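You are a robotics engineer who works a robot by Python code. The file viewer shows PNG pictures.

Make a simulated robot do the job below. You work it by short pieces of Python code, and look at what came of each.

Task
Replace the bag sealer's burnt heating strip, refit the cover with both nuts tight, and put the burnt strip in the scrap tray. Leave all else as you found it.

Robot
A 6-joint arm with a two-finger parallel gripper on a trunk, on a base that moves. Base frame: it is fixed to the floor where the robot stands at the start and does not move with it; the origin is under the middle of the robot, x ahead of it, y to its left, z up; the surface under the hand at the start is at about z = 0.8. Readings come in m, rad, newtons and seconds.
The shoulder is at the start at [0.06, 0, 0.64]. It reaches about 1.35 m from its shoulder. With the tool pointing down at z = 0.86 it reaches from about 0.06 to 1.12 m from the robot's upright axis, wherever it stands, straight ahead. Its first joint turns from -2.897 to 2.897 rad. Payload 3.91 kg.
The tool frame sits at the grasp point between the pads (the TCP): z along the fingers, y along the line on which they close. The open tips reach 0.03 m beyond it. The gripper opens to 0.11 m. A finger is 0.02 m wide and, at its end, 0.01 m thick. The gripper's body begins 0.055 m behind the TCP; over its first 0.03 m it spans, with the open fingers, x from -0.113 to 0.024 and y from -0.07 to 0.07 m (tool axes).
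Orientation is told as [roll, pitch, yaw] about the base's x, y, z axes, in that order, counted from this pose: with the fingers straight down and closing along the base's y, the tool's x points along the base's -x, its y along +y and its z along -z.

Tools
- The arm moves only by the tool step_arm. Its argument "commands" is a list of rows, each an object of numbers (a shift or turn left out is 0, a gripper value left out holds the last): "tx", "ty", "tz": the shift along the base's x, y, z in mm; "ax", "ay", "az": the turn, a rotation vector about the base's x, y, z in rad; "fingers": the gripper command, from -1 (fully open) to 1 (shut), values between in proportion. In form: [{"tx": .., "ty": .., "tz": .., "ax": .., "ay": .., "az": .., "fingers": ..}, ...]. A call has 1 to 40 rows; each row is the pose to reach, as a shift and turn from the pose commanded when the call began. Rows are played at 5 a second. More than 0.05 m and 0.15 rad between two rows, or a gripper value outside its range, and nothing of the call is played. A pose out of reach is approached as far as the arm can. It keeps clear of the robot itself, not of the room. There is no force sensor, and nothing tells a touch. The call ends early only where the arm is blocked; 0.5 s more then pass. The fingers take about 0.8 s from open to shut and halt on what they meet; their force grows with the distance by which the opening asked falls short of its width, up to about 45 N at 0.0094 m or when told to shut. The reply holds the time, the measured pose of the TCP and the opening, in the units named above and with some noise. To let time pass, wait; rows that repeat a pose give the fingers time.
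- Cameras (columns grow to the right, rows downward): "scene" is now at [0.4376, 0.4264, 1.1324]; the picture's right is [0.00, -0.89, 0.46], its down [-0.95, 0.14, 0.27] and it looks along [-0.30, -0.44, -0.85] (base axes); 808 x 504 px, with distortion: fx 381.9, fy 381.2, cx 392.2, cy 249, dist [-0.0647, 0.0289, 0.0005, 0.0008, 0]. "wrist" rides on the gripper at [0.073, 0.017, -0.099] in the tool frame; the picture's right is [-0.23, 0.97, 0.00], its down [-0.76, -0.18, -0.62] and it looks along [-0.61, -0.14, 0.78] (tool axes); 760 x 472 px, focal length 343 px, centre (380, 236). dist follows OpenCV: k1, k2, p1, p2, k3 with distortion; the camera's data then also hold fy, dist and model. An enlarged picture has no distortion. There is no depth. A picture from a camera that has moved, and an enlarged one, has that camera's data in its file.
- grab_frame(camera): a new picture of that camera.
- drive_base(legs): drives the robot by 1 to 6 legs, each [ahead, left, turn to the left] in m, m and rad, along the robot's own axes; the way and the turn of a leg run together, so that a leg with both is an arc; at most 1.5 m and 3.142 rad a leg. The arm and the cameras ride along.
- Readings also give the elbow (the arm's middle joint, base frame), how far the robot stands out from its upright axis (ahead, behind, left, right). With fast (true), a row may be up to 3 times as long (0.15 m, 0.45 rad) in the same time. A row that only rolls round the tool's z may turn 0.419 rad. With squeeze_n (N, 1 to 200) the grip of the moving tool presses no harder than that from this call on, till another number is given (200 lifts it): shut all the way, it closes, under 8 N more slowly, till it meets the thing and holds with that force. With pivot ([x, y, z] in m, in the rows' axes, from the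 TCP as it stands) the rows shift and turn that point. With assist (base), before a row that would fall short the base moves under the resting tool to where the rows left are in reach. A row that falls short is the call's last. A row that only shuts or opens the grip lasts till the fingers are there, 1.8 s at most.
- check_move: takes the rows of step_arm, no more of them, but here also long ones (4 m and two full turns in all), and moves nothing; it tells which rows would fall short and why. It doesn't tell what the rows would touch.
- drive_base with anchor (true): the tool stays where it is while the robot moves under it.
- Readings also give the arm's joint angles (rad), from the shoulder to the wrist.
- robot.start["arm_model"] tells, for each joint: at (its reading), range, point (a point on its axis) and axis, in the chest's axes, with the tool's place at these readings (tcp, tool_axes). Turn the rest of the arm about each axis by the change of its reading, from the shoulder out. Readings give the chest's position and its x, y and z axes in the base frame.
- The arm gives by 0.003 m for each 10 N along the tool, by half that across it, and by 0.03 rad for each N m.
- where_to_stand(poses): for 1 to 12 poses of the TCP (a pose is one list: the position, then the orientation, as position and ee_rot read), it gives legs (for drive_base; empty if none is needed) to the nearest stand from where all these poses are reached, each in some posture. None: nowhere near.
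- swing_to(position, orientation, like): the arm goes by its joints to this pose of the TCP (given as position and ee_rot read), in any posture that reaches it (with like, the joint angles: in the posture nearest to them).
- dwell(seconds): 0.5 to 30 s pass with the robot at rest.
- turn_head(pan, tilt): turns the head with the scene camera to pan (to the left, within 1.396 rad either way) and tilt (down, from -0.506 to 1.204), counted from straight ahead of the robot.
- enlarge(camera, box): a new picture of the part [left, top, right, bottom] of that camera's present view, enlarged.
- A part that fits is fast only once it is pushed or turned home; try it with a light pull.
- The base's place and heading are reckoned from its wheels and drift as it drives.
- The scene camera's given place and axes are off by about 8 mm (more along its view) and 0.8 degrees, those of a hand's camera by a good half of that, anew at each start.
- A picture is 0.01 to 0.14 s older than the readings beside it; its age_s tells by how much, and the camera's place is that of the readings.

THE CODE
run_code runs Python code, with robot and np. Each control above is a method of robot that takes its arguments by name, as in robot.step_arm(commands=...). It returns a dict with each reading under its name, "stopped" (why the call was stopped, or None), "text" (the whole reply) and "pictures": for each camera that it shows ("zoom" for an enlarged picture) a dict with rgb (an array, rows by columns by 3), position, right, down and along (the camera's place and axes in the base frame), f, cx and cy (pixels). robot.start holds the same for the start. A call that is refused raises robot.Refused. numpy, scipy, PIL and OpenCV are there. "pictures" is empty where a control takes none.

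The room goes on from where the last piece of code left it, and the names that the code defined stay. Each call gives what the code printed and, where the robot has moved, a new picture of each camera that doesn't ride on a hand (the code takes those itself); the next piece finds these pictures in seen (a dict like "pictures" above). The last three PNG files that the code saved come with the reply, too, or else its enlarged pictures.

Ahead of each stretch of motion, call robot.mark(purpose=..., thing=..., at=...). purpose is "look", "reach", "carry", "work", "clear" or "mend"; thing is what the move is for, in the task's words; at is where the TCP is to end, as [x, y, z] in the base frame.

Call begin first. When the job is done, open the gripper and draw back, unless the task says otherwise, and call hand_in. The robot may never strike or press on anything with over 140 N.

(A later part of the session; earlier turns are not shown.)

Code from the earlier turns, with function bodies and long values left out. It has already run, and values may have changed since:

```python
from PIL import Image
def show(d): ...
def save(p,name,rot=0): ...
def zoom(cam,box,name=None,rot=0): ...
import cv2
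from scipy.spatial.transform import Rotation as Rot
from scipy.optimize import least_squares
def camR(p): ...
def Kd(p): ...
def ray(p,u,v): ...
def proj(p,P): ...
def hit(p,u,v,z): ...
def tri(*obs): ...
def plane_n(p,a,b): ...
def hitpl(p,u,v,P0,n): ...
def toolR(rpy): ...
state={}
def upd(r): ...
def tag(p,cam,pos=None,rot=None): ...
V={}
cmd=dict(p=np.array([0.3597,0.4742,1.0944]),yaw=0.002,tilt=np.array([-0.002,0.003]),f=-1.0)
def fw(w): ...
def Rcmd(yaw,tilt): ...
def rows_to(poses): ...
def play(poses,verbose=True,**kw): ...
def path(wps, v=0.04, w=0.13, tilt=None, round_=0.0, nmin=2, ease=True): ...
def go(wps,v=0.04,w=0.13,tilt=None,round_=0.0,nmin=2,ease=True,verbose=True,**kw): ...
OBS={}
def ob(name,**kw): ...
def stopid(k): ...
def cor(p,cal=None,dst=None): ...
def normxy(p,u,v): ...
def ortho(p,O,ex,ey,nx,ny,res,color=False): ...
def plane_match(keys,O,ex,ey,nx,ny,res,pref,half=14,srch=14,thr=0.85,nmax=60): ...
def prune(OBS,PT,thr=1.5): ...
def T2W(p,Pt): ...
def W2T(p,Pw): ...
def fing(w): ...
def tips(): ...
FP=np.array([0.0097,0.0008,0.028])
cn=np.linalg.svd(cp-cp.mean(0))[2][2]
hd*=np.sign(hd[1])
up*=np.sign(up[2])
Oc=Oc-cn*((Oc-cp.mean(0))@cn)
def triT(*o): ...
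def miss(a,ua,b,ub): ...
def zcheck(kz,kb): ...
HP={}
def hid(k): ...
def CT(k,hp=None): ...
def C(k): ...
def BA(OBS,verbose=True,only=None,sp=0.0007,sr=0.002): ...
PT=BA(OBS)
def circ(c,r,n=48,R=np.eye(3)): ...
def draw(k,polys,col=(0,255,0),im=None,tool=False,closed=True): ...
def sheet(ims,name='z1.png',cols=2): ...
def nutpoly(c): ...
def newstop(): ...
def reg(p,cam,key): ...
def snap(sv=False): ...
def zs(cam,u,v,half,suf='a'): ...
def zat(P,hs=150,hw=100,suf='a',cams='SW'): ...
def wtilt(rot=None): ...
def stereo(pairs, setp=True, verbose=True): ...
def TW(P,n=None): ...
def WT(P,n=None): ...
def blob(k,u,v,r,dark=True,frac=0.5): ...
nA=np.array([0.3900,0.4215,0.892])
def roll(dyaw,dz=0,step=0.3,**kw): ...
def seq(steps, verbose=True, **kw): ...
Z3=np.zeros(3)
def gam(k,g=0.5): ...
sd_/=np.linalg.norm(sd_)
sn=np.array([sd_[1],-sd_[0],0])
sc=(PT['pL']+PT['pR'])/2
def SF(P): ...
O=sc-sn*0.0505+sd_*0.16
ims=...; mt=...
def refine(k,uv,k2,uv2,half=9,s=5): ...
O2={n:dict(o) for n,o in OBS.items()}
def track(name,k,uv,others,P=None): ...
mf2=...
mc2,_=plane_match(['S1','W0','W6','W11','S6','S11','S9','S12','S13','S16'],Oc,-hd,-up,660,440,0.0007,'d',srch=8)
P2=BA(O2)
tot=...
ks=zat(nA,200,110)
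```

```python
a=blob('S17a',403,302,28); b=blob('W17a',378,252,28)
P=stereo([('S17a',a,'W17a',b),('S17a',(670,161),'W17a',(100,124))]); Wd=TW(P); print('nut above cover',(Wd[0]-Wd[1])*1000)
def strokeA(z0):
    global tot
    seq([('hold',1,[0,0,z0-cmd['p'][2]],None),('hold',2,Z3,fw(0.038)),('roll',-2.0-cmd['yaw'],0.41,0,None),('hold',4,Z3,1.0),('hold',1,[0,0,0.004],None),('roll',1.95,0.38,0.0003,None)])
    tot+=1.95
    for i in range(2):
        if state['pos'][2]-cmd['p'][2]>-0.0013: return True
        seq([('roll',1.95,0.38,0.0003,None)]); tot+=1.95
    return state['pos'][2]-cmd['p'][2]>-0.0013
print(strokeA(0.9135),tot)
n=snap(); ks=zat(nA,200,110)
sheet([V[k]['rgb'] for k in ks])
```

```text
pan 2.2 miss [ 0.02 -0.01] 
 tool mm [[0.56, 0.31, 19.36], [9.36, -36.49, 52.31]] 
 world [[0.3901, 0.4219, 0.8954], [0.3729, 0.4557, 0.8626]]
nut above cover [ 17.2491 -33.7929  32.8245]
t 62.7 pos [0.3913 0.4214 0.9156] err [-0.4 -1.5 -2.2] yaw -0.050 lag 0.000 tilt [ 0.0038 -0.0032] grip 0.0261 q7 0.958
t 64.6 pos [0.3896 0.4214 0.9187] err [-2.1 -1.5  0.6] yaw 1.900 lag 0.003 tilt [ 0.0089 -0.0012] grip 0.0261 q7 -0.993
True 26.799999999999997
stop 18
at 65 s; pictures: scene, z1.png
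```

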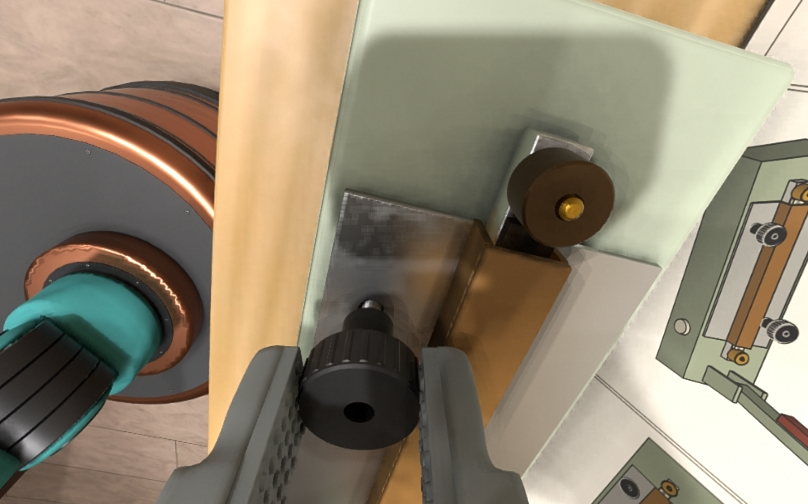

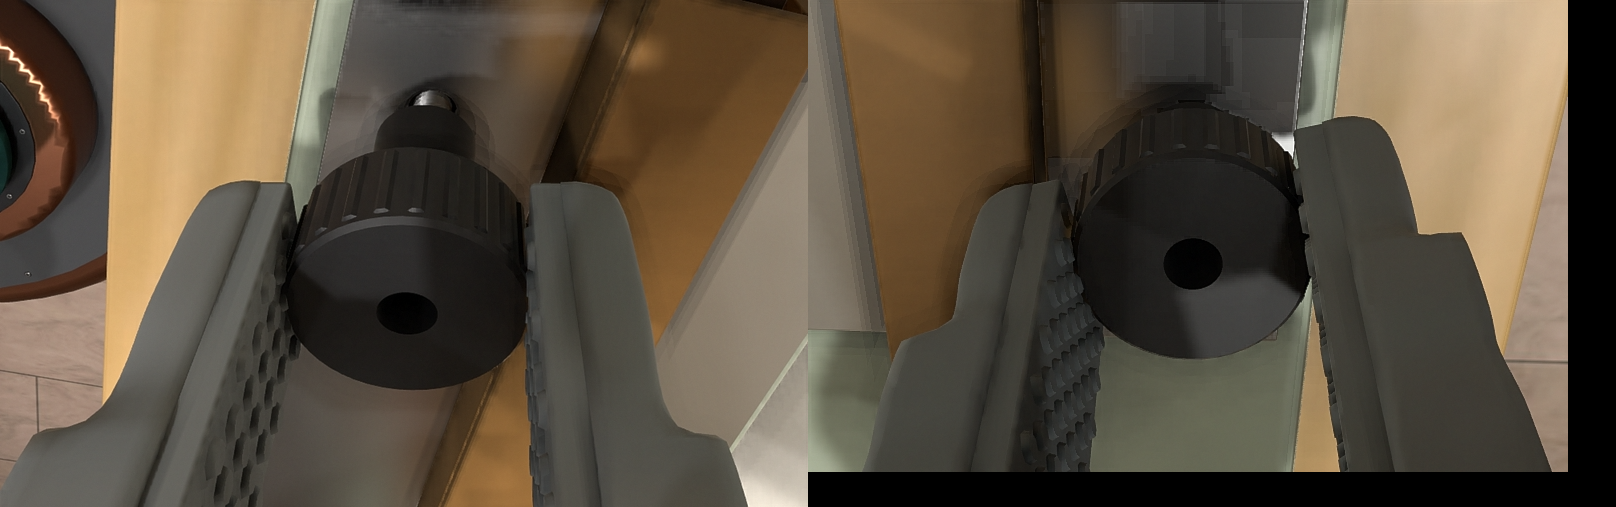

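```python
a=blob('S18a',407,313,28); b=blob('W18a',385,264,28); stereo([('S18a',a,'W18a',b)])
print('table corners',tri((C('S4'),273,389),(C('S3'),199,204),(C('S6'),661,467),(C('S9'),806,366))[0],tri((C('S4'),273,389),(C('S3'),199,204),(C('S6'),661,467)))
robot.mark(purpose='carry',thing='near nut to the bench',at=[0.385,0.56,0.85])
x0,y0=cmd['p'][:2]
ps=path([(x0,y0,0.945)],v=0.015,ease=False)
sv=dict(cmd); cmd.update(p=ps[-1][0])
ps+=path([(x0-0.002,y0+0.03,0.958,1.85),(0.386,0.535,0.945,1.68),(0.386,0.561,0.89,1.64)],round_=0.6)
cmd.update(sv)
play(ps); print(wtilt())
n=snap(True)
```

```text
pan -8.5 miss [-0.02] 
 tool mm [[1.28, 0.43, 18.51]] 
 world [[0.3896, 0.4202, 0.9002]]
table corners [0.3005 0.6512 0.8005] (array([0.2984, 0.6532, 0.7991]), array([0.0014, 0.001 , 0.0006]))
t 66.7 pos [0.3835 0.5599 0.8904] err mm [-2.5 -1.1  0.4] rot [ 0.    -0.01   1.637] cmdyaw 1.640 grip 0.0261 q [-1.045  0.103  0.     1.784  0.007  1.244 -0.592]
[0.01   0.0007]
stop 19
at 67 s; pictures: scene, w.png
```

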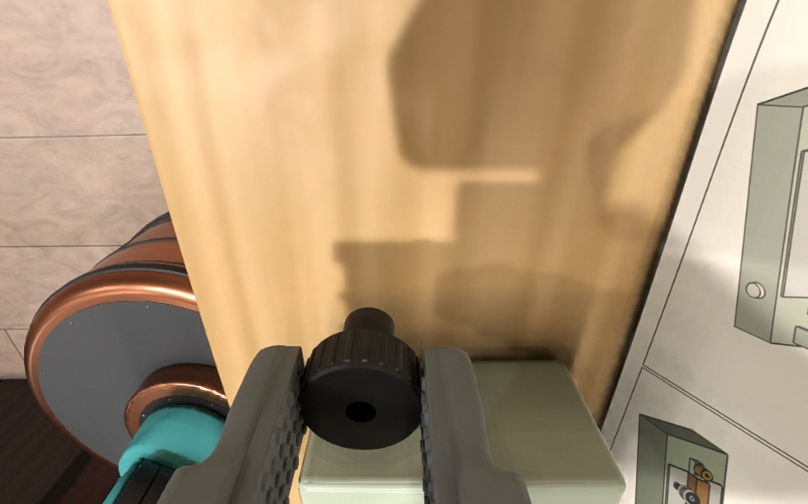

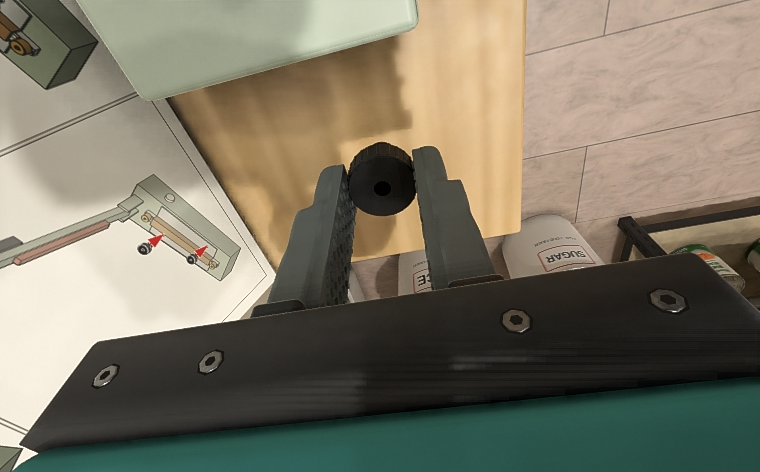

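```python
o=Rot.from_euler('z',cmd['yaw']).apply([0.0007,-0.004,0])[:2]+[-0.001,0.001]
cmd['tilt']=cmd['tilt']+o; cmd['p']=cmd['p']+[-0.002,-0.0017,0.0003]; print(cmd)
print(tri((C('S3'),199,204),(C('S4'),273,389),(C('W19'),520,231)))
ps=path([(0.384,0.56,0.853)],v=0.02,tilt=(0,0))
ps+=[(np.array([0.384,0.56,z]),cmd['yaw'],np.zeros(2),1.0) for z in (0.8495,0.8465)]
play(ps); print(wtilt())
n=snap(); ks=zat(TW([0,0,0.035]),150,110)
sheet([V[k]['rgb'] for k in ks])
```

```text
{'p': array([0.384 , 0.5593, 0.8903]), 'yaw': np.float64(1.64), 'tilt': array([ 0.0089, -0.    ]), 'f': np.float64(1.0)}
(array([0.2973, 0.6558, 0.7956]), array([0.0004, 0.0013, 0.0009]))
t 68.0 pos [0.3849 0.5578 0.8493] err mm [ 0.9 -2.2  2.8] rot [ 0.001 -0.005  1.635] cmdyaw 1.640 grip 0.0261 q [-1.045  0.124  0.     1.838  0.003  1.175 -0.592]
[0.0049 0.0013]
stop 20
at 68 s; pictures: scene, z1.png
```

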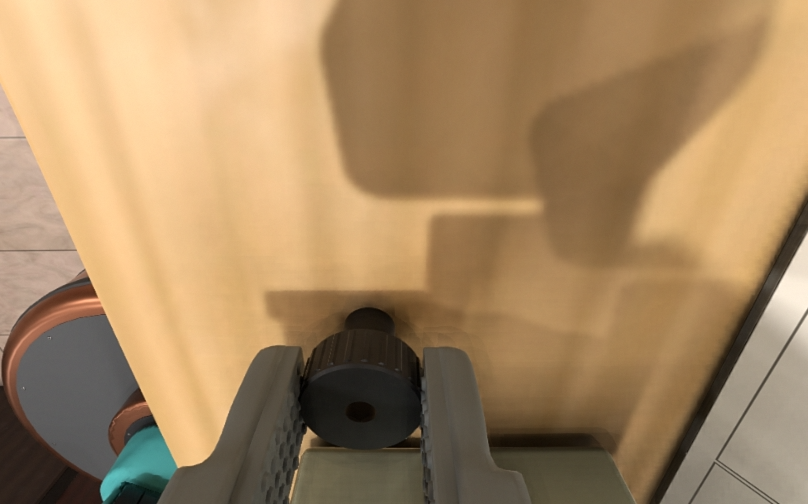

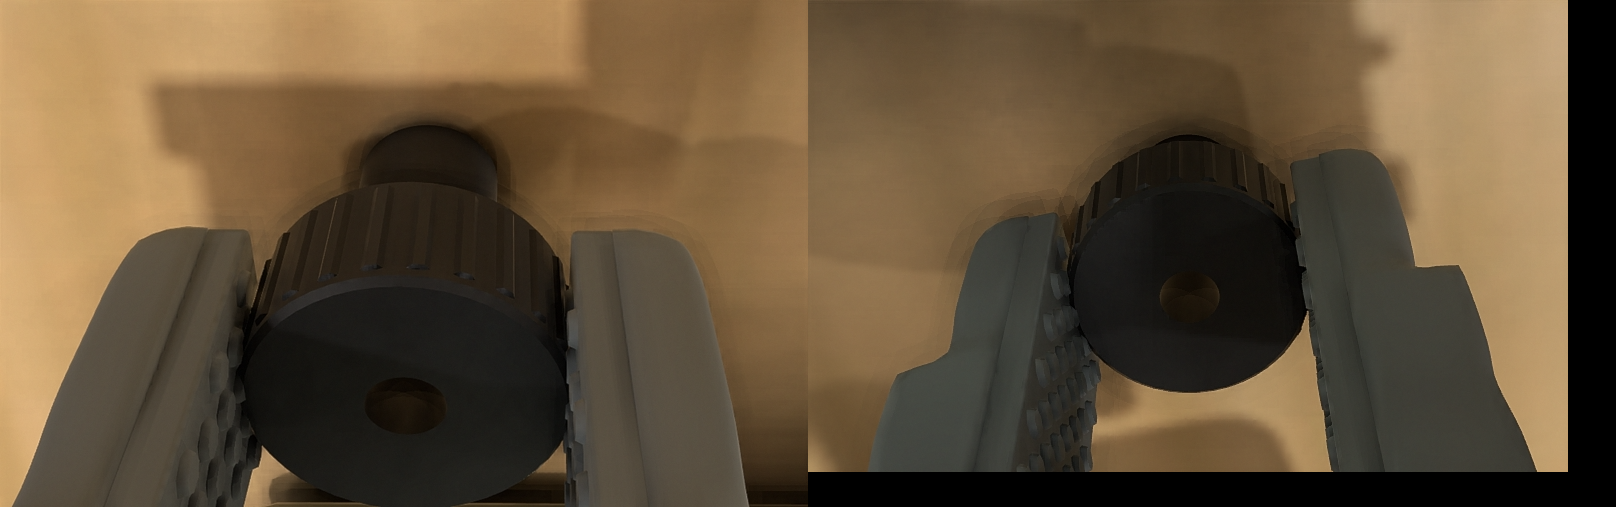

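```python
nutA_rest=TW([0.0013,0.0004,0.0185]); print(nutA_rest)
PT.update({k:v for k,v in P2.items()}); OBS={n:o for n,o in O2.items() if not n.startswith('nut')}
sd_=PT['pL']-PT['pR']; sd_[2]=0; sd_/=np.linalg.norm(sd_); sn=np.array([sd_[1],-sd_[0],0]); sc=(PT['pL']+PT['pR'])/2; sc[2]=0; SY=np.arctan2(-sd_[0],sd_[1]); print(SY,sc)
def SF(P): P=np.array(P)-sc; return np.array([P@sn,P@sd_,P[...,2]]).T
def FS(u,v,z): return sc+u*sn+v*sd_+np.array([0,0,z])
print('pad bottom centre',SF(tri((C('S0'),561,148),(C('S2'),408,311),(C('W0'),111,258))[0]))
# pad edges as lines from S0,S2,W0
def line3(*o):
    N=np.array([plane_n(C(k),a,b) for k,a,b in o]); d=np.linalg.svd(N)[2][2]; d*=np.sign(d[2]); b=np.array([n@C(k)['position'] for n,(k,_,_) in zip(N,o)])
    return [SF(np.linalg.lstsq(np.vstack([N,[0,0,1e3]]),np.r_[b,z*1e3],rcond=None)[0]).round(4) for z in (0.95,1.0,1.05,1.1,1.15)]
print('near edge of pad',line3(('S0',(562,162),(800,165)),('S2',(409,318),(768,353)),('W0',(103,250),(0,335))))
print('pad top',SF(hitpl(C('S2'),770,337,sc,sn)),SF(hitpl(C('S2'),408,311,sc,sn)),SF(hitpl(C('S0'),561,149,sc,sn)),SF(hitpl(C('S0'),800,150,sc,sn)))
cp=np.array([P2[n] for n in P2 if n[:2] in('_c','_d')]); cm=np.median(cp,0); keep=np.abs((cp-cm)@cn)<0.004; cp=cp[keep]; cm=cp.mean(0); cn=np.linalg.svd(cp-cm)[2][2]; cn*=np.sign(cn[0]); print(cm,cn,len(cp))
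for z in (0.8,0.9,0.95,1.0,1.05): print(z,'card x at y=.3',cm[0]-(cn[1]*(0.3-cm[1])+cn[2]*(z-cm[2]))/cn[0])
print('card right edge',hitpl(C('S2'),270,217,cm,cn),hitpl(C('S2'),403,0,cm,cn))
sheet([V['W0']['rgb'],V['S0']['rgb'],V['S2']['rgb'],V['W18']['rgb']])
```

```text
[0.3846 0.5566 0.8308]
0.07164032729434 [0.4258 0.3585 0.    ]
pad bottom centre [-0.     -0.147   0.9672]
near edge of pad [array([-0.0081, -0.1498,  0.95  ]), array([-0.0082, -0.1633,  1.    ]), array([-0.0084, -0.1768,  1.05  ]), array([-0.0085, -0.1903,  1.1   ]), array([-0.0087, -0.2038,  1.15  ])]
pad top [-0.     -0.1899  1.1552] [ 0.     -0.1492  0.9648] [ 0.     -0.1357  0.9744] [-0.     -0.1722  1.0721]
[0.5447 0.4294 0.8821] [ 0.8611  0.074  -0.5031] 99
0.8 card x at y=.3 0.5079083905784584
0.9 card x at y=.3 0.5663357822791572
0.95 card x at y=.3 0.5955494781295065
1.0 card x at y=.3 0.624763173979856
1.05 card x at y=.3 0.6539768698302055
card right edge [0.5163 0.2444 0.8062] [0.6317 0.2531 1.0049]
at 68 s; pictures: z1.png
```

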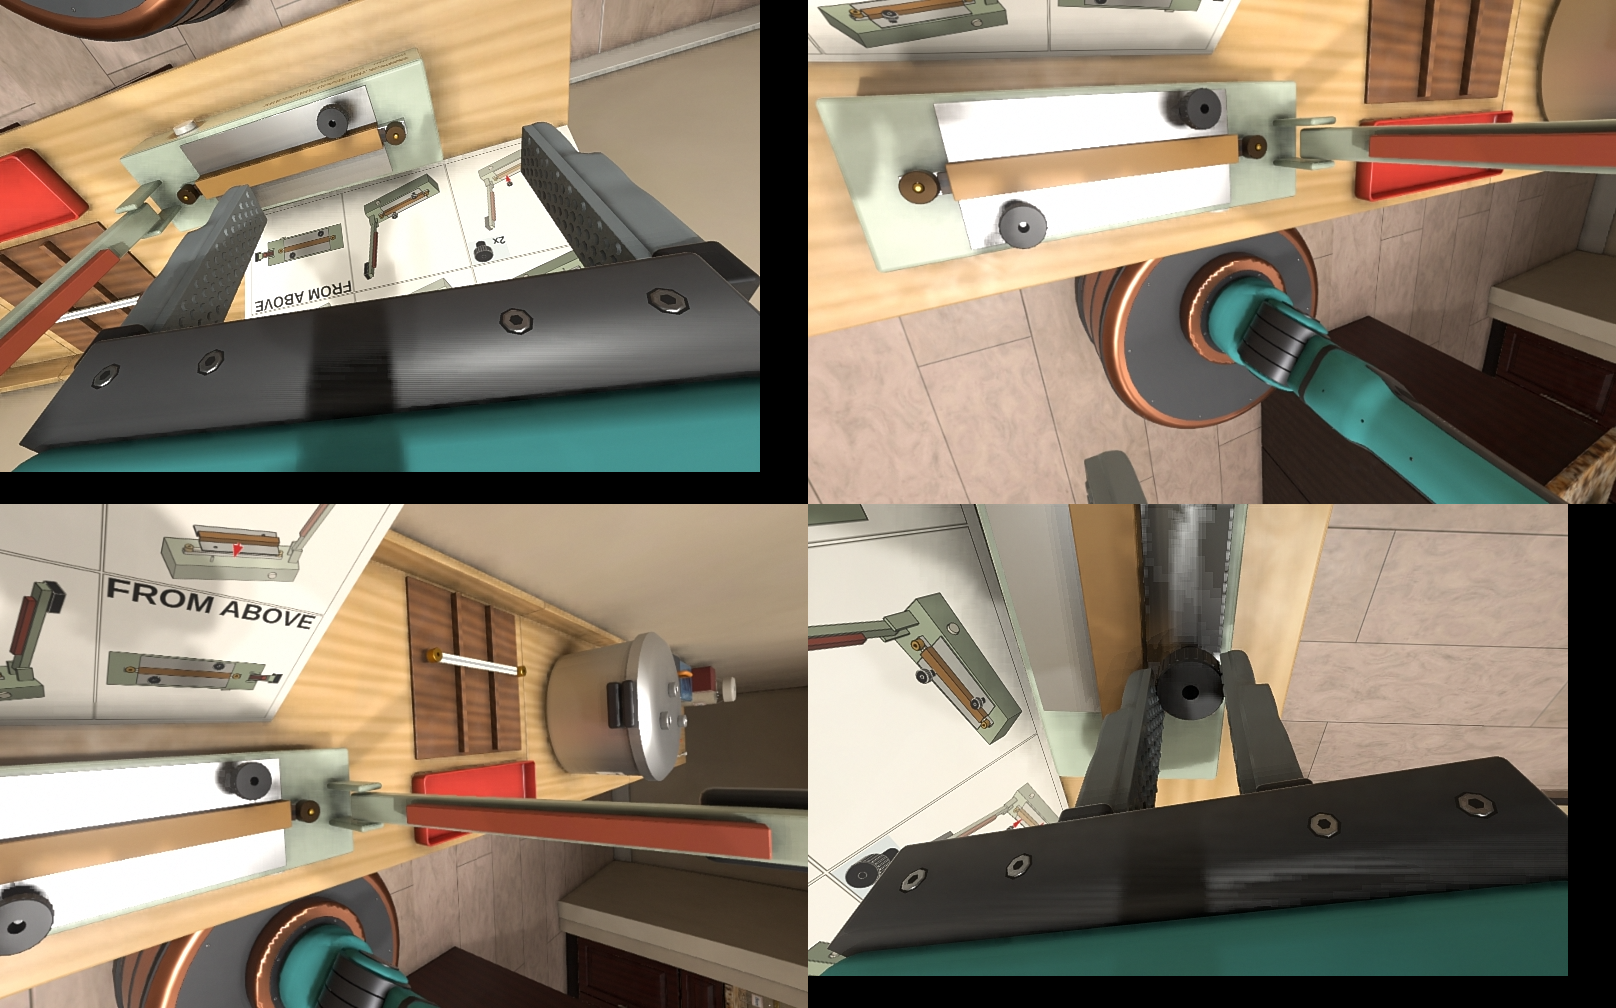

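```python
SO=[]
_upd=upd
def upd(r):
    _upd(r); state['so']=np.array(r['stands out']); state['base']=np.array(r['robot x, y, heading']); SO.append((state['pos'].copy(),state['rot'].copy(),state['so'].copy()))
def ext():
    b=state['base']; c,s_=np.cos(b[2]),np.sin(b[2]); d=state['pos'][:2]-b[:2]; d=np.array([c*d[0]+s_*d[1],-s_*d[0]+c*d[1]])
    print('yaw %.2f'%state['rot'][2],'extent ahead %.3f left %.3f'%(state['so'][0]-d[0],state['so'][2]-d[1]),'plain',state['so'][0]-state['pos'][0],state['so'][2]-state['pos'][1])
def chain(*parts):
    sv=dict(cmd); out=[]
    for f in parts:
        ps=f(); out+=ps; p,yaw,tilt,ff=ps[-1]; cmd.update(p=np.array(p,float),yaw=yaw,tilt=np.array(tilt),f=ff)
    cmd.update(sv); return out
def hold(n,f=None,dp=(0,0,0)): return [(cmd['p']+np.array(dp)*(i+1)/n,cmd['yaw'],cmd['tilt'],cmd['f'] if f is None else f) for i in range(n)]
robot.mark(purpose='clear',thing='near nut',at=[0.384,0.56,0.90])
play(chain(lambda:hold(1,None,(0,0,0.0018)),lambda:hold(2,fw(0.044)),lambda:path([(None,None,0.90)],v=0.035,ease=False))); ext()
n=snap(); kA=zat(nutA_rest,120,80)
robot.mark(purpose='reach',thing='far nut',at=[0.4615,0.2957,0.911])
go([(0.388,0.55,0.95,1.35),(0.452,0.322,0.955,-0.85)],w=0.145,round_=0.8); ext(); print(wtilt())
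n=snap(); nB=PT['nB'].copy(); ks=zat(nB,150,90)
sheet([V[k]['rgb'] for k in kA+ks]); save(V['W%d'%n],'w.png')
```

```text
t 69.7 pos [0.3833 0.5596 0.9011] err mm [-0.7 -0.4  1.1] rot [ 0.003 -0.003  1.635] cmdyaw 1.640 grip 0.044 q [-1.047  0.101  0.     1.768  0.003  1.269 -0.59 ]
yaw 1.64 extent ahead 0.064 left 0.115 plain 0.06470000000000004 0.11240000000000006
stop 21
t 74.1 pos [0.4512 0.3208 0.9565] err mm [-0.8 -1.2  1.5] rot [-0.002 -0.004 -0.851] cmdyaw -0.850 grip 0.044 q [-0.691 -0.147  0.     1.929 -0.005  1.358  1.543]
yaw -0.85 extent ahead 0.098 left 0.096 plain 0.09780000000000005 0.0932
[-0.0043 -0.0011]
stop 22
at 74 s; pictures: scene, z1.png, w.png
```

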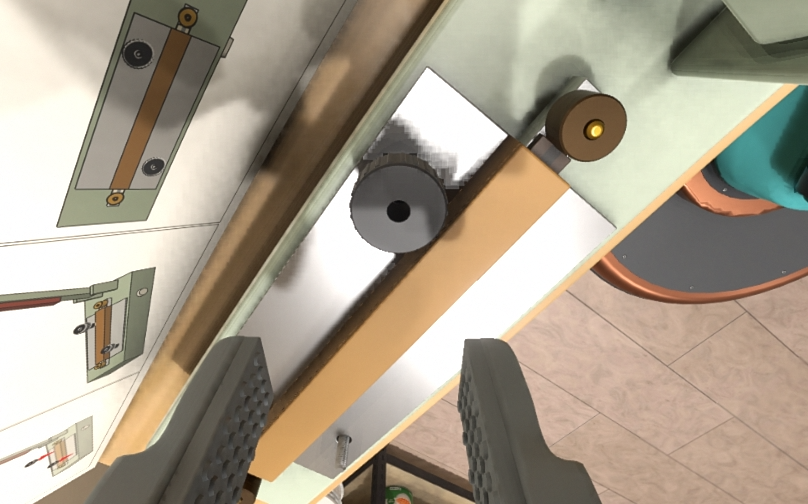

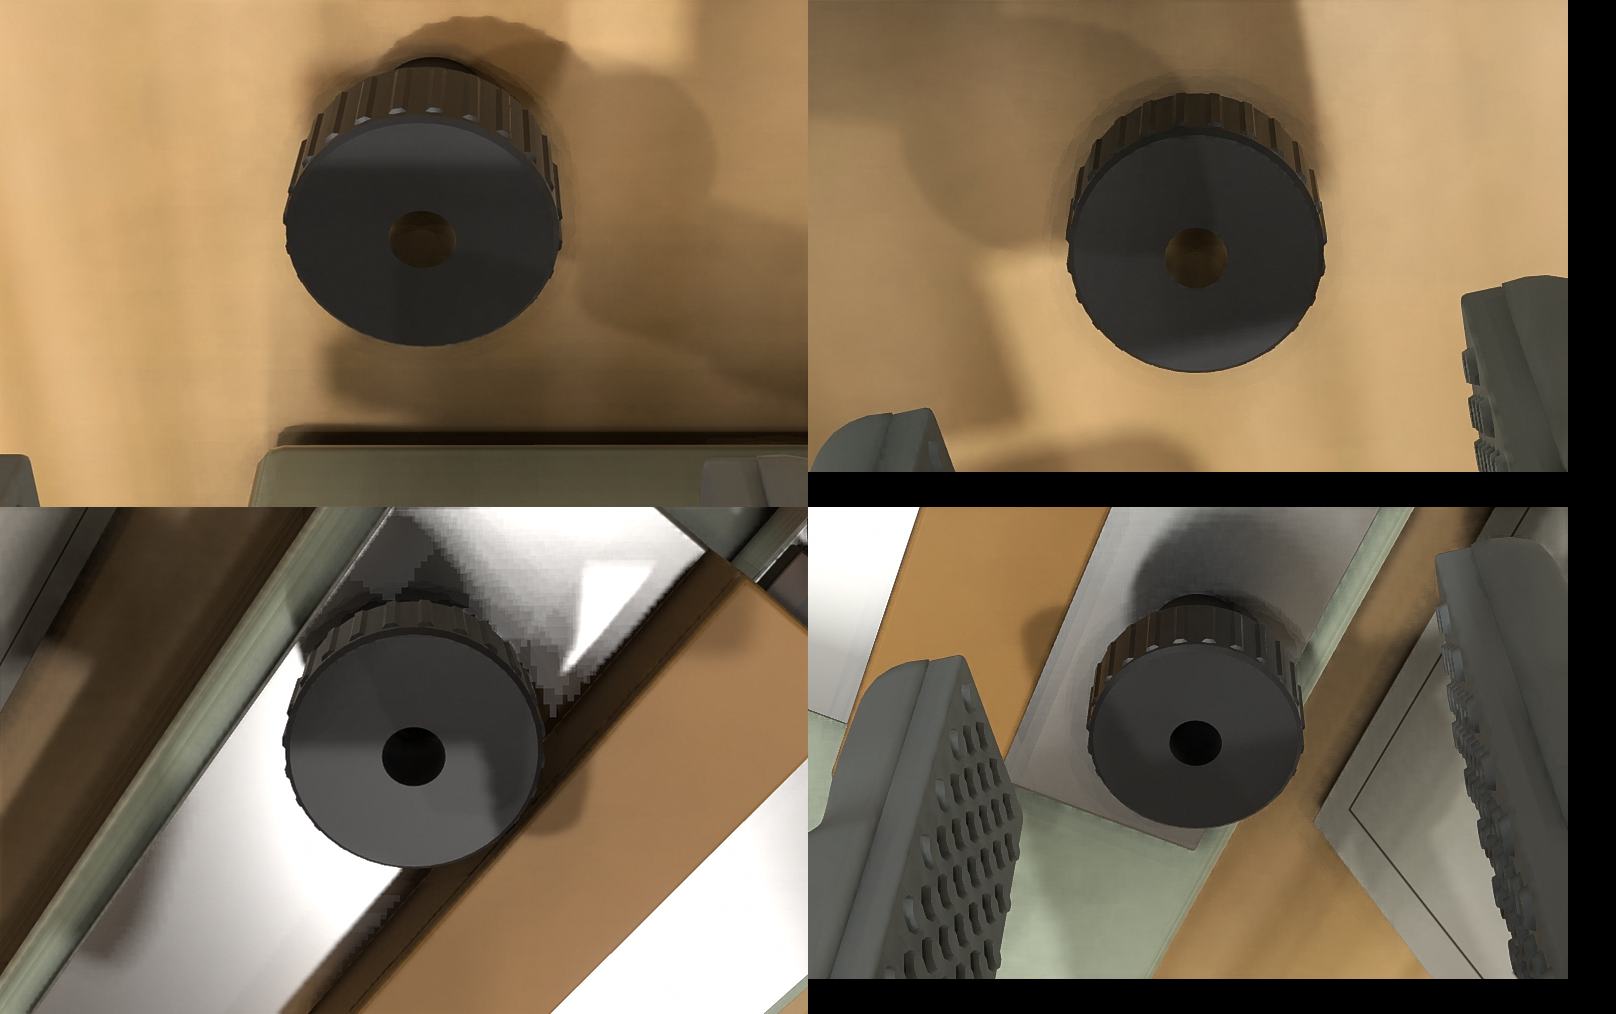

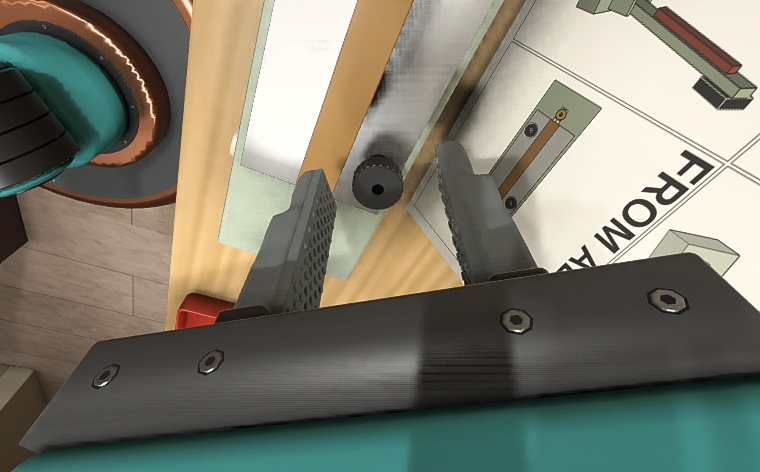

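```python
from scipy.ndimage import map_coordinates
def edge_score(p,G,segs,n=12):
    tot=0
    for A,B in segs:
        t=np.linspace(0,1,n)[:,None]; uv=proj(p,np.array(A)*(1-t)+np.array(B)*t); d=uv[-1]-uv[0]; nr=np.array([-d[1],d[0]])/np.linalg.norm(d)
        gx=np.stack([map_coordinates(g,[uv[:,1],uv[:,0]],order=1,mode='constant') for g in G[0]]); gy=np.stack([map_coordinates(g,[uv[:,1],uv[:,0]],order=1,mode='constant') for g in G[1]])
        tot+=np.sqrt(np.linalg.norm(gx*nr[0]+gy*nr[1],axis=0)).mean()
    return tot
def grads(k,s=0.8):
    I=cv2.GaussianBlur(np.sqrt(V[k]['rgb'].astype(np.float32)),(0,0),s)
    return [[cv2.Sobel(I[...,c],cv2.CV_32F,1,0) for c in range(3)],[cv2.Sobel(I[...,c],cv2.CV_32F,0,1) for c in range(3)]]
from scipy.optimize import minimize
def headfit(n,verbose=True):
    k='S%d'%n; G=grads(k); w=V[k]['grip']/2+FP[1]; a,z=FP[0],FP[2]; segs=[]
    for s_ in (1,-1):
        segs+=[([-a+.002,s_*w,z],[a-.002,s_*w,z]),([-a,s_*(w+.0007),z],[-a,s_*(w+.004),z])]
    f=lambda h:-edge_score(CT(k,h),G,segs)
    best=min(((f([p,t]),p,t) for p in np.arange(-0.014,0.0141,0.002) for t in np.arange(-0.012,0.0121,0.002)))
    o=minimize(lambda x:f(x*1e-3),np.array(best[1:])*1e3,method='Nelder-Mead',options=dict(xatol=0.05,fatol=1e-3,initial_simplex=np.array(best[1:])*1e3+np.array([[0,0],[1,0],[0,1]])))
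    if verbose: print(n,'head',o.x.round(1),'BA',(HP.get(str(n),np.zeros(2))*1000).round(1))
    return o.x*1e-3
for n in (3,4,5,6,9,11,12,13,16,17,18,19,20,21,22): headfit(n)
```

```text
3 head [-8.6 -1.9] BA [-3.5 -0.6]
4 head [-6.4  1.4] BA [-5.2  1.2]
5 head [1.2 0.9] BA [0.7 0.1]
6 head [ 2.7 -0.5] BA [1.  0.2]
9 head [ 2.5 -2.2] BA [ 2.  -0.5]
11 head [ 3.2 -0.4] BA [0.9 0.6]
12 head [ 8.9 -1.9] BA [2. 0.]
13 head [ 2.2 -1.6] BA [ 1.7 -0.5]
16 head [ 2.4 -4.2] BA [ 2.  -0.1]
17 head [ 1.9 -2.2] BA [2.2 0. ]
18 head [-0.1 -9.8] BA [-8.5  0. ]
19 head [-8.6 -9.8] BA [0. 0.]
20 head [-2.2 -9.1] BA [0. 0.]
21 head [ -8.5 -10.1] BA [0. 0.]
22 head [-6.1  1.6] BA [0. 0.]
at 74 s; pictures: none, as the robot has not moved
```

```python
def stereo(pairs,verbose=True,tilt=None):
    h=hid(pairs[0][0]); ht=headfit(int(h),False)[1] if tilt is None else tilt
    def f(x):
        r=[]
        for a,ua,b,ub in pairs:
            o1,w1=ray(CT(a,[x[0],ht]),*ua);o2,w2=ray(CT(b),*ub);n=np.cross(w1,w2);n/=np.linalg.norm(n); r.append((o2-o1)@n*1000)
        return np.r_[r,x[0]/0.005*0.1]
    o=least_squares(f,[0.],x_scale=0.001); HP[h]=np.array([o.x[0],ht])
    P=np.array([tri((CT(a),*ua),(CT(b),*ub))[0] for a,ua,b,ub in pairs])
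    if verbose: print('head',(HP[h]*1000).round(1),'miss',o.fun[:-1].round(2),'\n tool mm',(P*1000).round(2).tolist(),'\n world',TW(P,V[pairs[0][0]]['stop']).round(4).tolist())
    return P
P=stereo([('S21a',(422.5,239),'W21a',(388,258))]); nutA_rest=TW(P[0],21)
P=stereo([('S22a',blob('S22a',413,249,30),'W22a',blob('W22a',387,236,25))]); print(TW(P[0],22)-nB)
P=stereo([('S18a',blob('S18a',407,313,28),'W18a',blob('W18a',385,264,28))])
k=zs('scene',343,452,68,'b'); sheet([V[k]['rgb']])
```

```text
head [ -6.5 -10.1] miss [-0.01] 
 tool mm [[0.27, -1.58, 72.11]] 
 world [[0.3847, 0.5596, 0.829]]
head [-6.1  1.6] miss [-0.01] 
 tool mm [[-25.68, -8.22, 64.63]] 
 world [[0.462, 0.2958, 0.892]]
[ 0.0005  0.0001 -0.0007]
head [-6.7 -9.8] miss [-0.02] 
 tool mm [[0.47, 0.25, 19.9]] 
 world [[0.3895, 0.4211, 0.8988]]
at 74 s; pictures: z1.png
```

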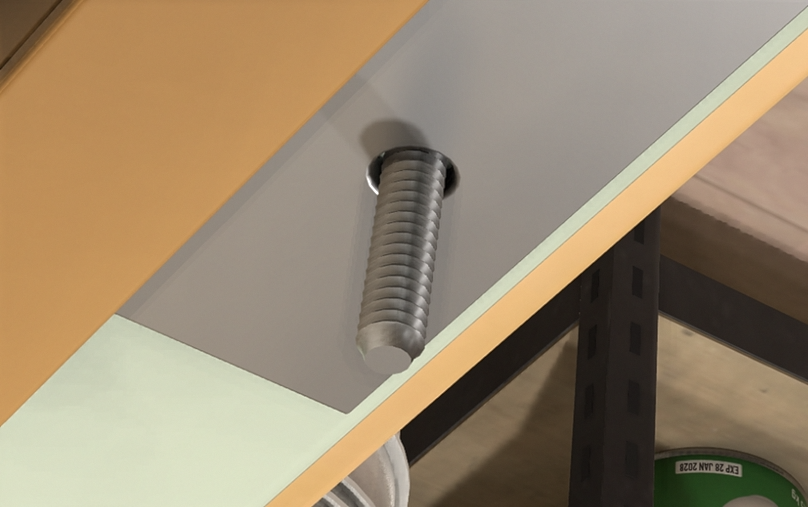

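```python
nB=np.array([0.4618,0.2958,0.892])
print('stud top',[SF(hit(C('S22b'),387,359,z)).round(4) for z in (0.878,0.88,0.882)],'hole',SF(hit(C('S22b'),413,176,0.8625)))
go([(nB[0]+0.0003,nB[1]+0.0005,0.932,-0.8),(None,None,0.9097,None,fw(0.04))],v=0.022,round_=0.4); print(wtilt())
n=snap(); ks=zat(nB,200,110)
def nutfind(ks,P):
    uv=[blob(k,*proj(C(k),P),0.0034*V[k]['f']/np.linalg.norm(P-C(k)['position'])*0.95) for k in ks]
    return stereo([(ks[0],uv[0],ks[1],uv[1])])[0],uv
P,uv=nutfind(ks,nB); print(uv)
sheet([draw(k,[circ(TW(P),0.014),circ(TW(P),0.0034)]) for k in ks])
```

```text
stud top [array([-0.0329,  0.0698,  0.878 ]), array([-0.0314,  0.0669,  0.88  ]), array([-0.0298,  0.064 ,  0.882 ])] hole [-0.0316  0.0674  0.8625]
t 75.6 pos [0.461  0.2973 0.9095] err mm [-1.1  1.  -0.2] rot [-0.006 -0.004 -0.808] cmdyaw -0.800 grip 0.0398 q [-0.639 -0.143  0.     2.012 -0.003  1.276  1.447]
[-0.007   0.0016]
stop 23
head [-8.9  2.1] miss [-0.02] 
 tool mm [[0.02, 0.56, 17.66]] 
 world [[0.4614, 0.2976, 0.8918]]
[(412.6, 308.3), (384.8, 222.8)]
at 76 s; pictures: scene, z1.png
```

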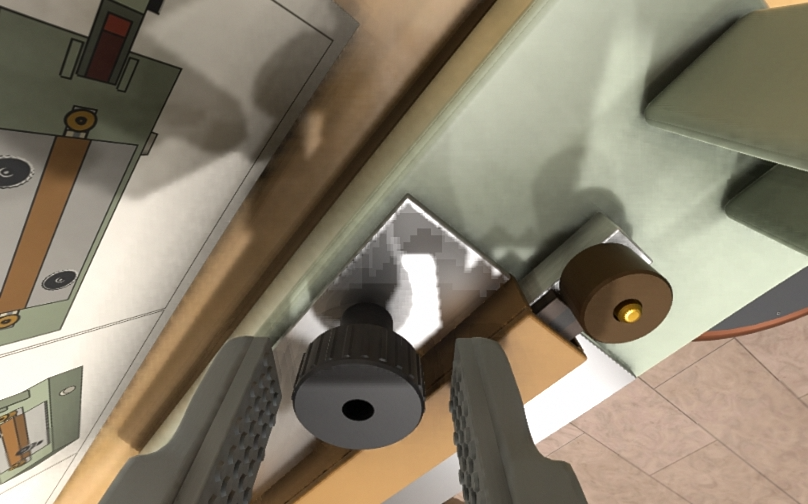

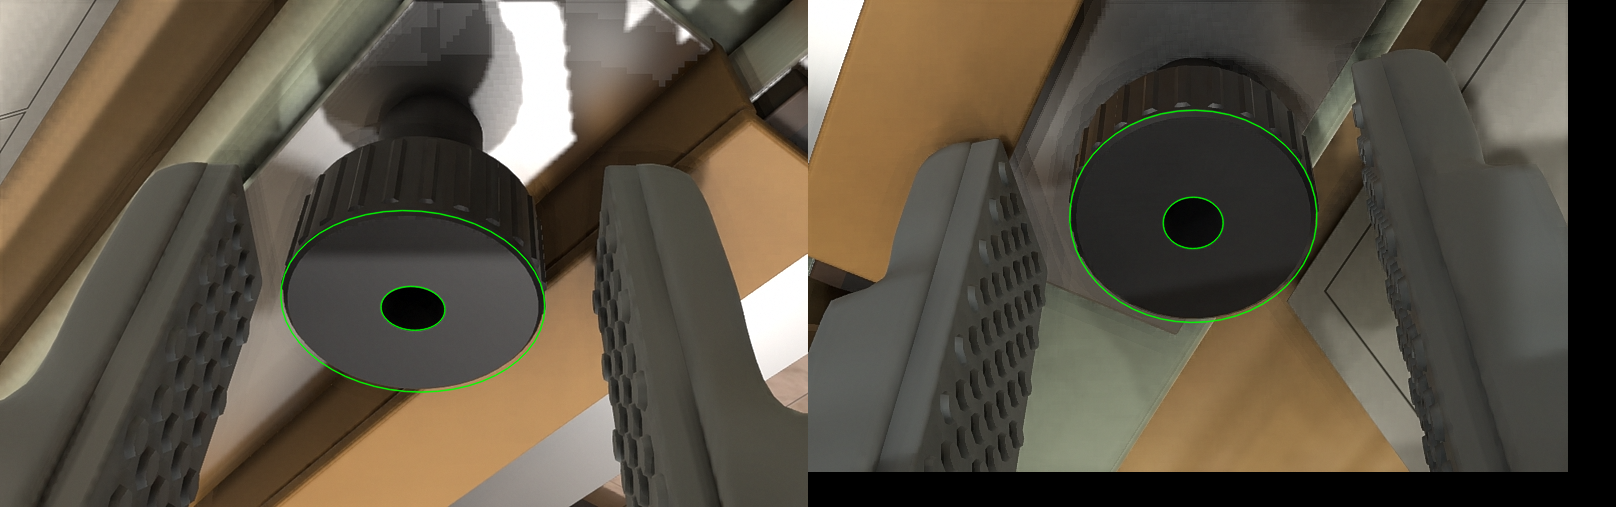

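```python
robot.mark(purpose='work',thing='unscrew far nut',at=[0.4618,0.2965,0.911])
p=cmd['p']+[0.0004,0.0004,0.0005]
play([(p,cmd['yaw'],np.array([0.003,-0.001]),f) for f in (0.7,1,1)])
n=snap(); k0=zat(nB,150,80)
seq([('roll',1.95,0.35,0.0003,None)]); totB=1.95; ext()
n=snap(True); ks=zat(nB,150,80)
sheet([gam(k,0.7) for k in k0+ks])
```

```text
t 76.3 pos [0.4612 0.2975 0.9096] err mm [-1.3  0.8 -0.6] rot [-0.001 -0.002 -0.808] cmdyaw -0.800 grip 0.026 q [-0.639 -0.145  0.     2.014 -0.003  1.272  1.445]
stop 24
t 78.2 pos [0.4613 0.2974 0.9098] err [-1.2  0.7 -0.7] yaw 1.150 lag 0.006 tilt [-0.0014  0.0017] grip 0.026 q7 -0.508
yaw 1.14 extent ahead 0.077 left 0.117 plain 0.07670000000000005 0.11359999999999998
stop 25
at 78 s; pictures: scene, w.png, z1.png
```

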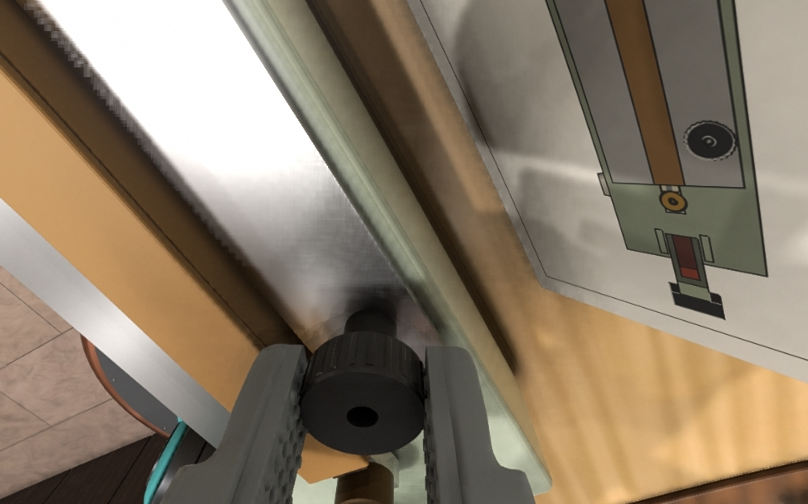

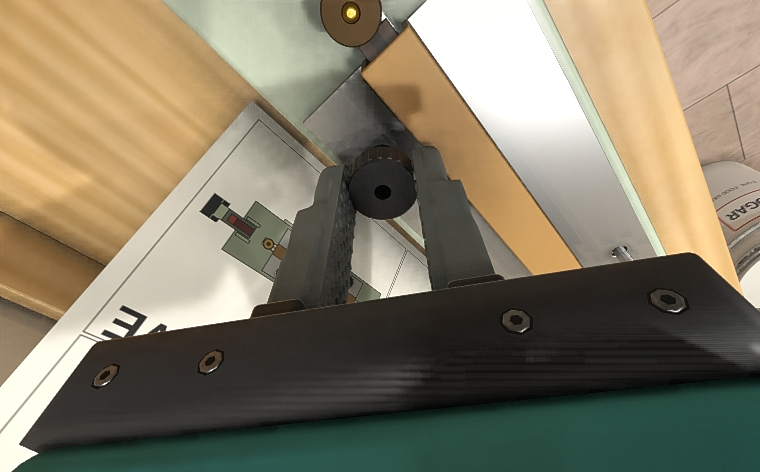

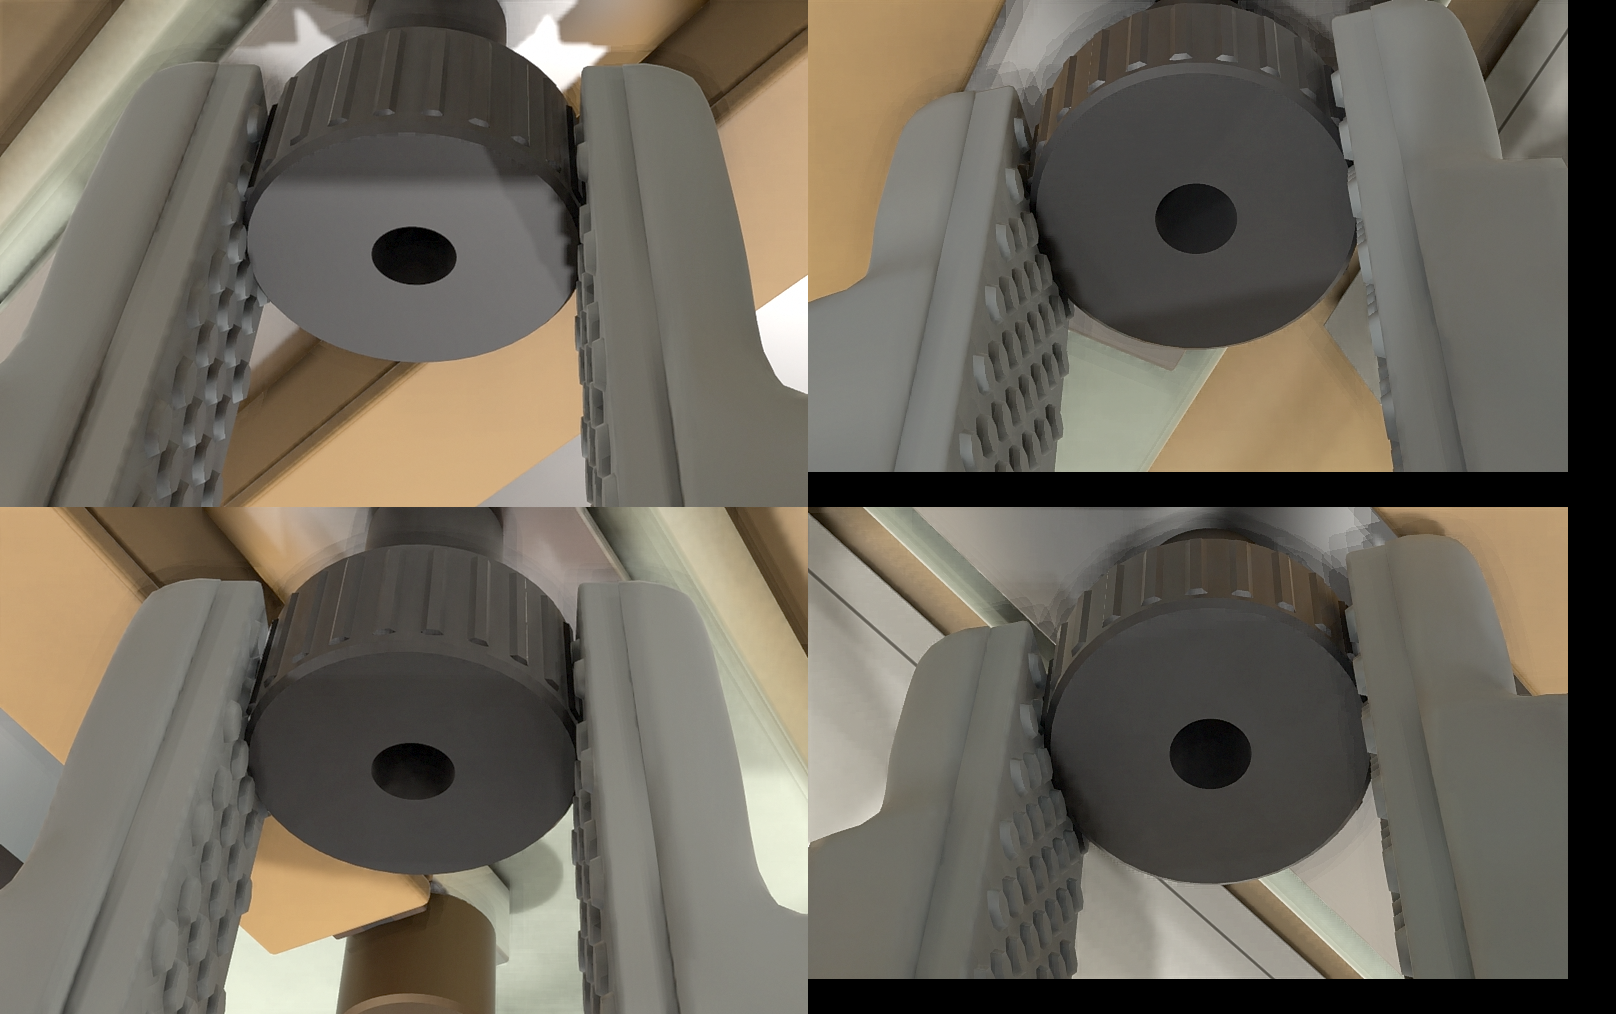

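```python
cyc=[('hold',2,Z3,fw(0.037)),('roll',-1.95,0.4,0,None),('hold',3,Z3,1.0),('roll',1.95,0.4,0.00031,None)]
for i in range(5):
    r=seq(cyc+cyc); totB+=3.9
    if r['stopped'] or abs(state['grip']-0.026)>0.001: break
print(totB)
n=snap(); ks=zat(nB,200,110)
P,uv=nutfind(ks,TW([0,0,0.0177]))
sheet([draw(k,[circ(TW(P),0.014),circ(TW(P),0.0034)]) for k in ks])
```

```text
t 87.2 pos [0.4619 0.2967 0.9124] err [-0.6  0.   1.3] yaw 1.150 lag -0.001 tilt [0.0026 0.001 ] grip 0.0264 q7 -0.517
t 96.7 pos [0.4619 0.2967 0.9125] err [-0.6  0.   0.8] yaw 1.150 lag 0.003 tilt [0.003  0.0041] grip 0.0259 q7 -0.513
t 105.6 pos [0.4638 0.2983 0.9139] err [1.3 1.6 1.5] yaw 1.150 lag 0.005 tilt [0.0017 0.0014] grip 0.026 q7 -0.51
t 114.6 pos [0.463  0.2981 0.9135] err [0.5 1.4 0.5] yaw 1.150 lag 0.001 tilt [0.002  0.0046] grip 0.0259 q7 -0.515
t 123.6 pos [0.462  0.2971 0.9148] err [-0.5  0.4  1.2] yaw 1.150 lag -0.002 tilt [0.0057 0.0029] grip 0.0263 q7 -0.518
21.45
stop 26
head [-12.5  -8.3] miss [-0.03] 
 tool mm [[1.17, 0.26, 19.19]] 
 world [[0.4612, 0.2962, 0.8956]]
at 124 s; pictures: scene, z1.png
```

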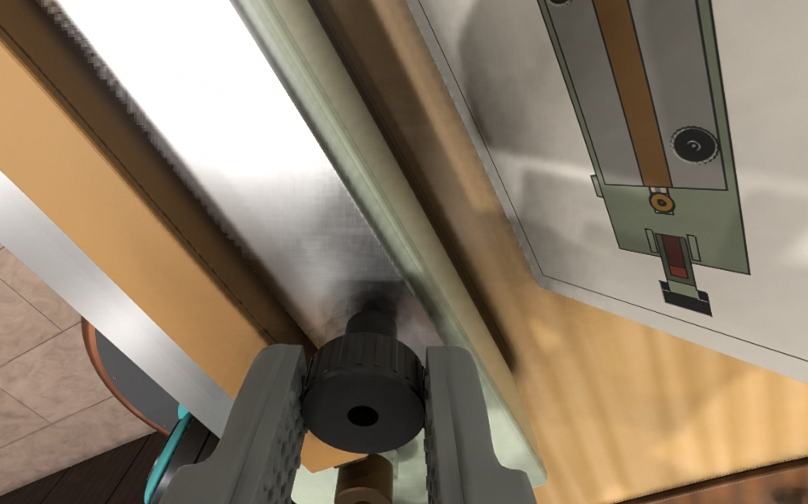

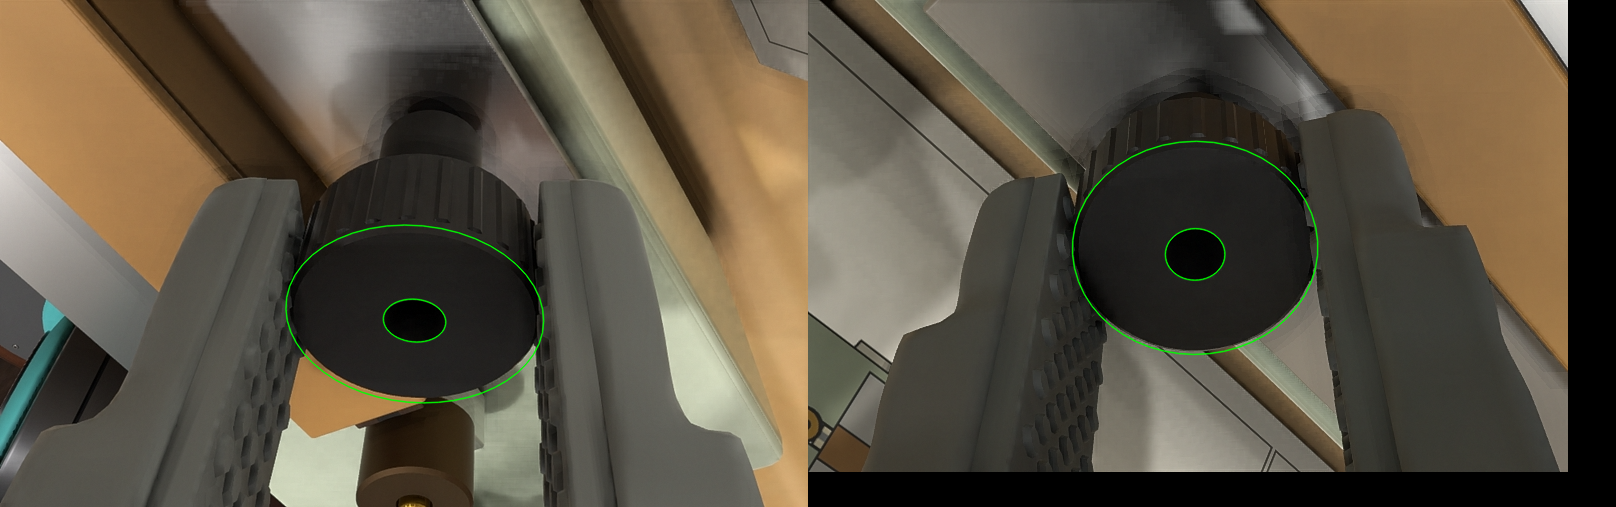

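```python
last=[('hold',2,Z3,fw(0.037)),('roll',-1.95,0.4,0,None),('hold',4,Z3,1.0),('hold',1,[0,0,0.0035],None),('roll',1.95,0.4,0.00031,None)]
r=seq([('hold',1,[0,0,-0.0008],None)]+cyc+last); totB+=3.9
free=state['pos'][2]-cmd['p'][2]>-0.0012
if not free:
    r=seq([('hold',1,[0,0,-0.0035],None)]+last); totB+=1.95
print(totB)
n=snap(); ks=zat(nB,200,110)
P,uv=nutfind(ks,TW([0,0,0.0185]))
sheet([draw(k,[circ(TW(P),0.014),circ(TW(P),0.0034)]) for k in ks])
```

```text
t 133.3 pos [0.4616 0.2968 0.9149] err [-0.9  0.1 -2. ] yaw 1.150 lag 0.004 tilt [-0.0019  0.0031] grip 0.026 q7 -0.51
t 138.6 pos [0.4631 0.2968 0.9181] err [0.6 0.1 0.9] yaw 1.150 lag 0.002 tilt [ 0.0018 -0.0008] grip 0.0265 q7 -0.513
27.299999999999997
stop 27
head [-12.6  -8.2] miss [-0.03] 
 tool mm [[0.46, 0.25, 18.56]] 
 world [[0.4627, 0.2965, 0.8995]]
at 139 s; pictures: scene, z1.png
```

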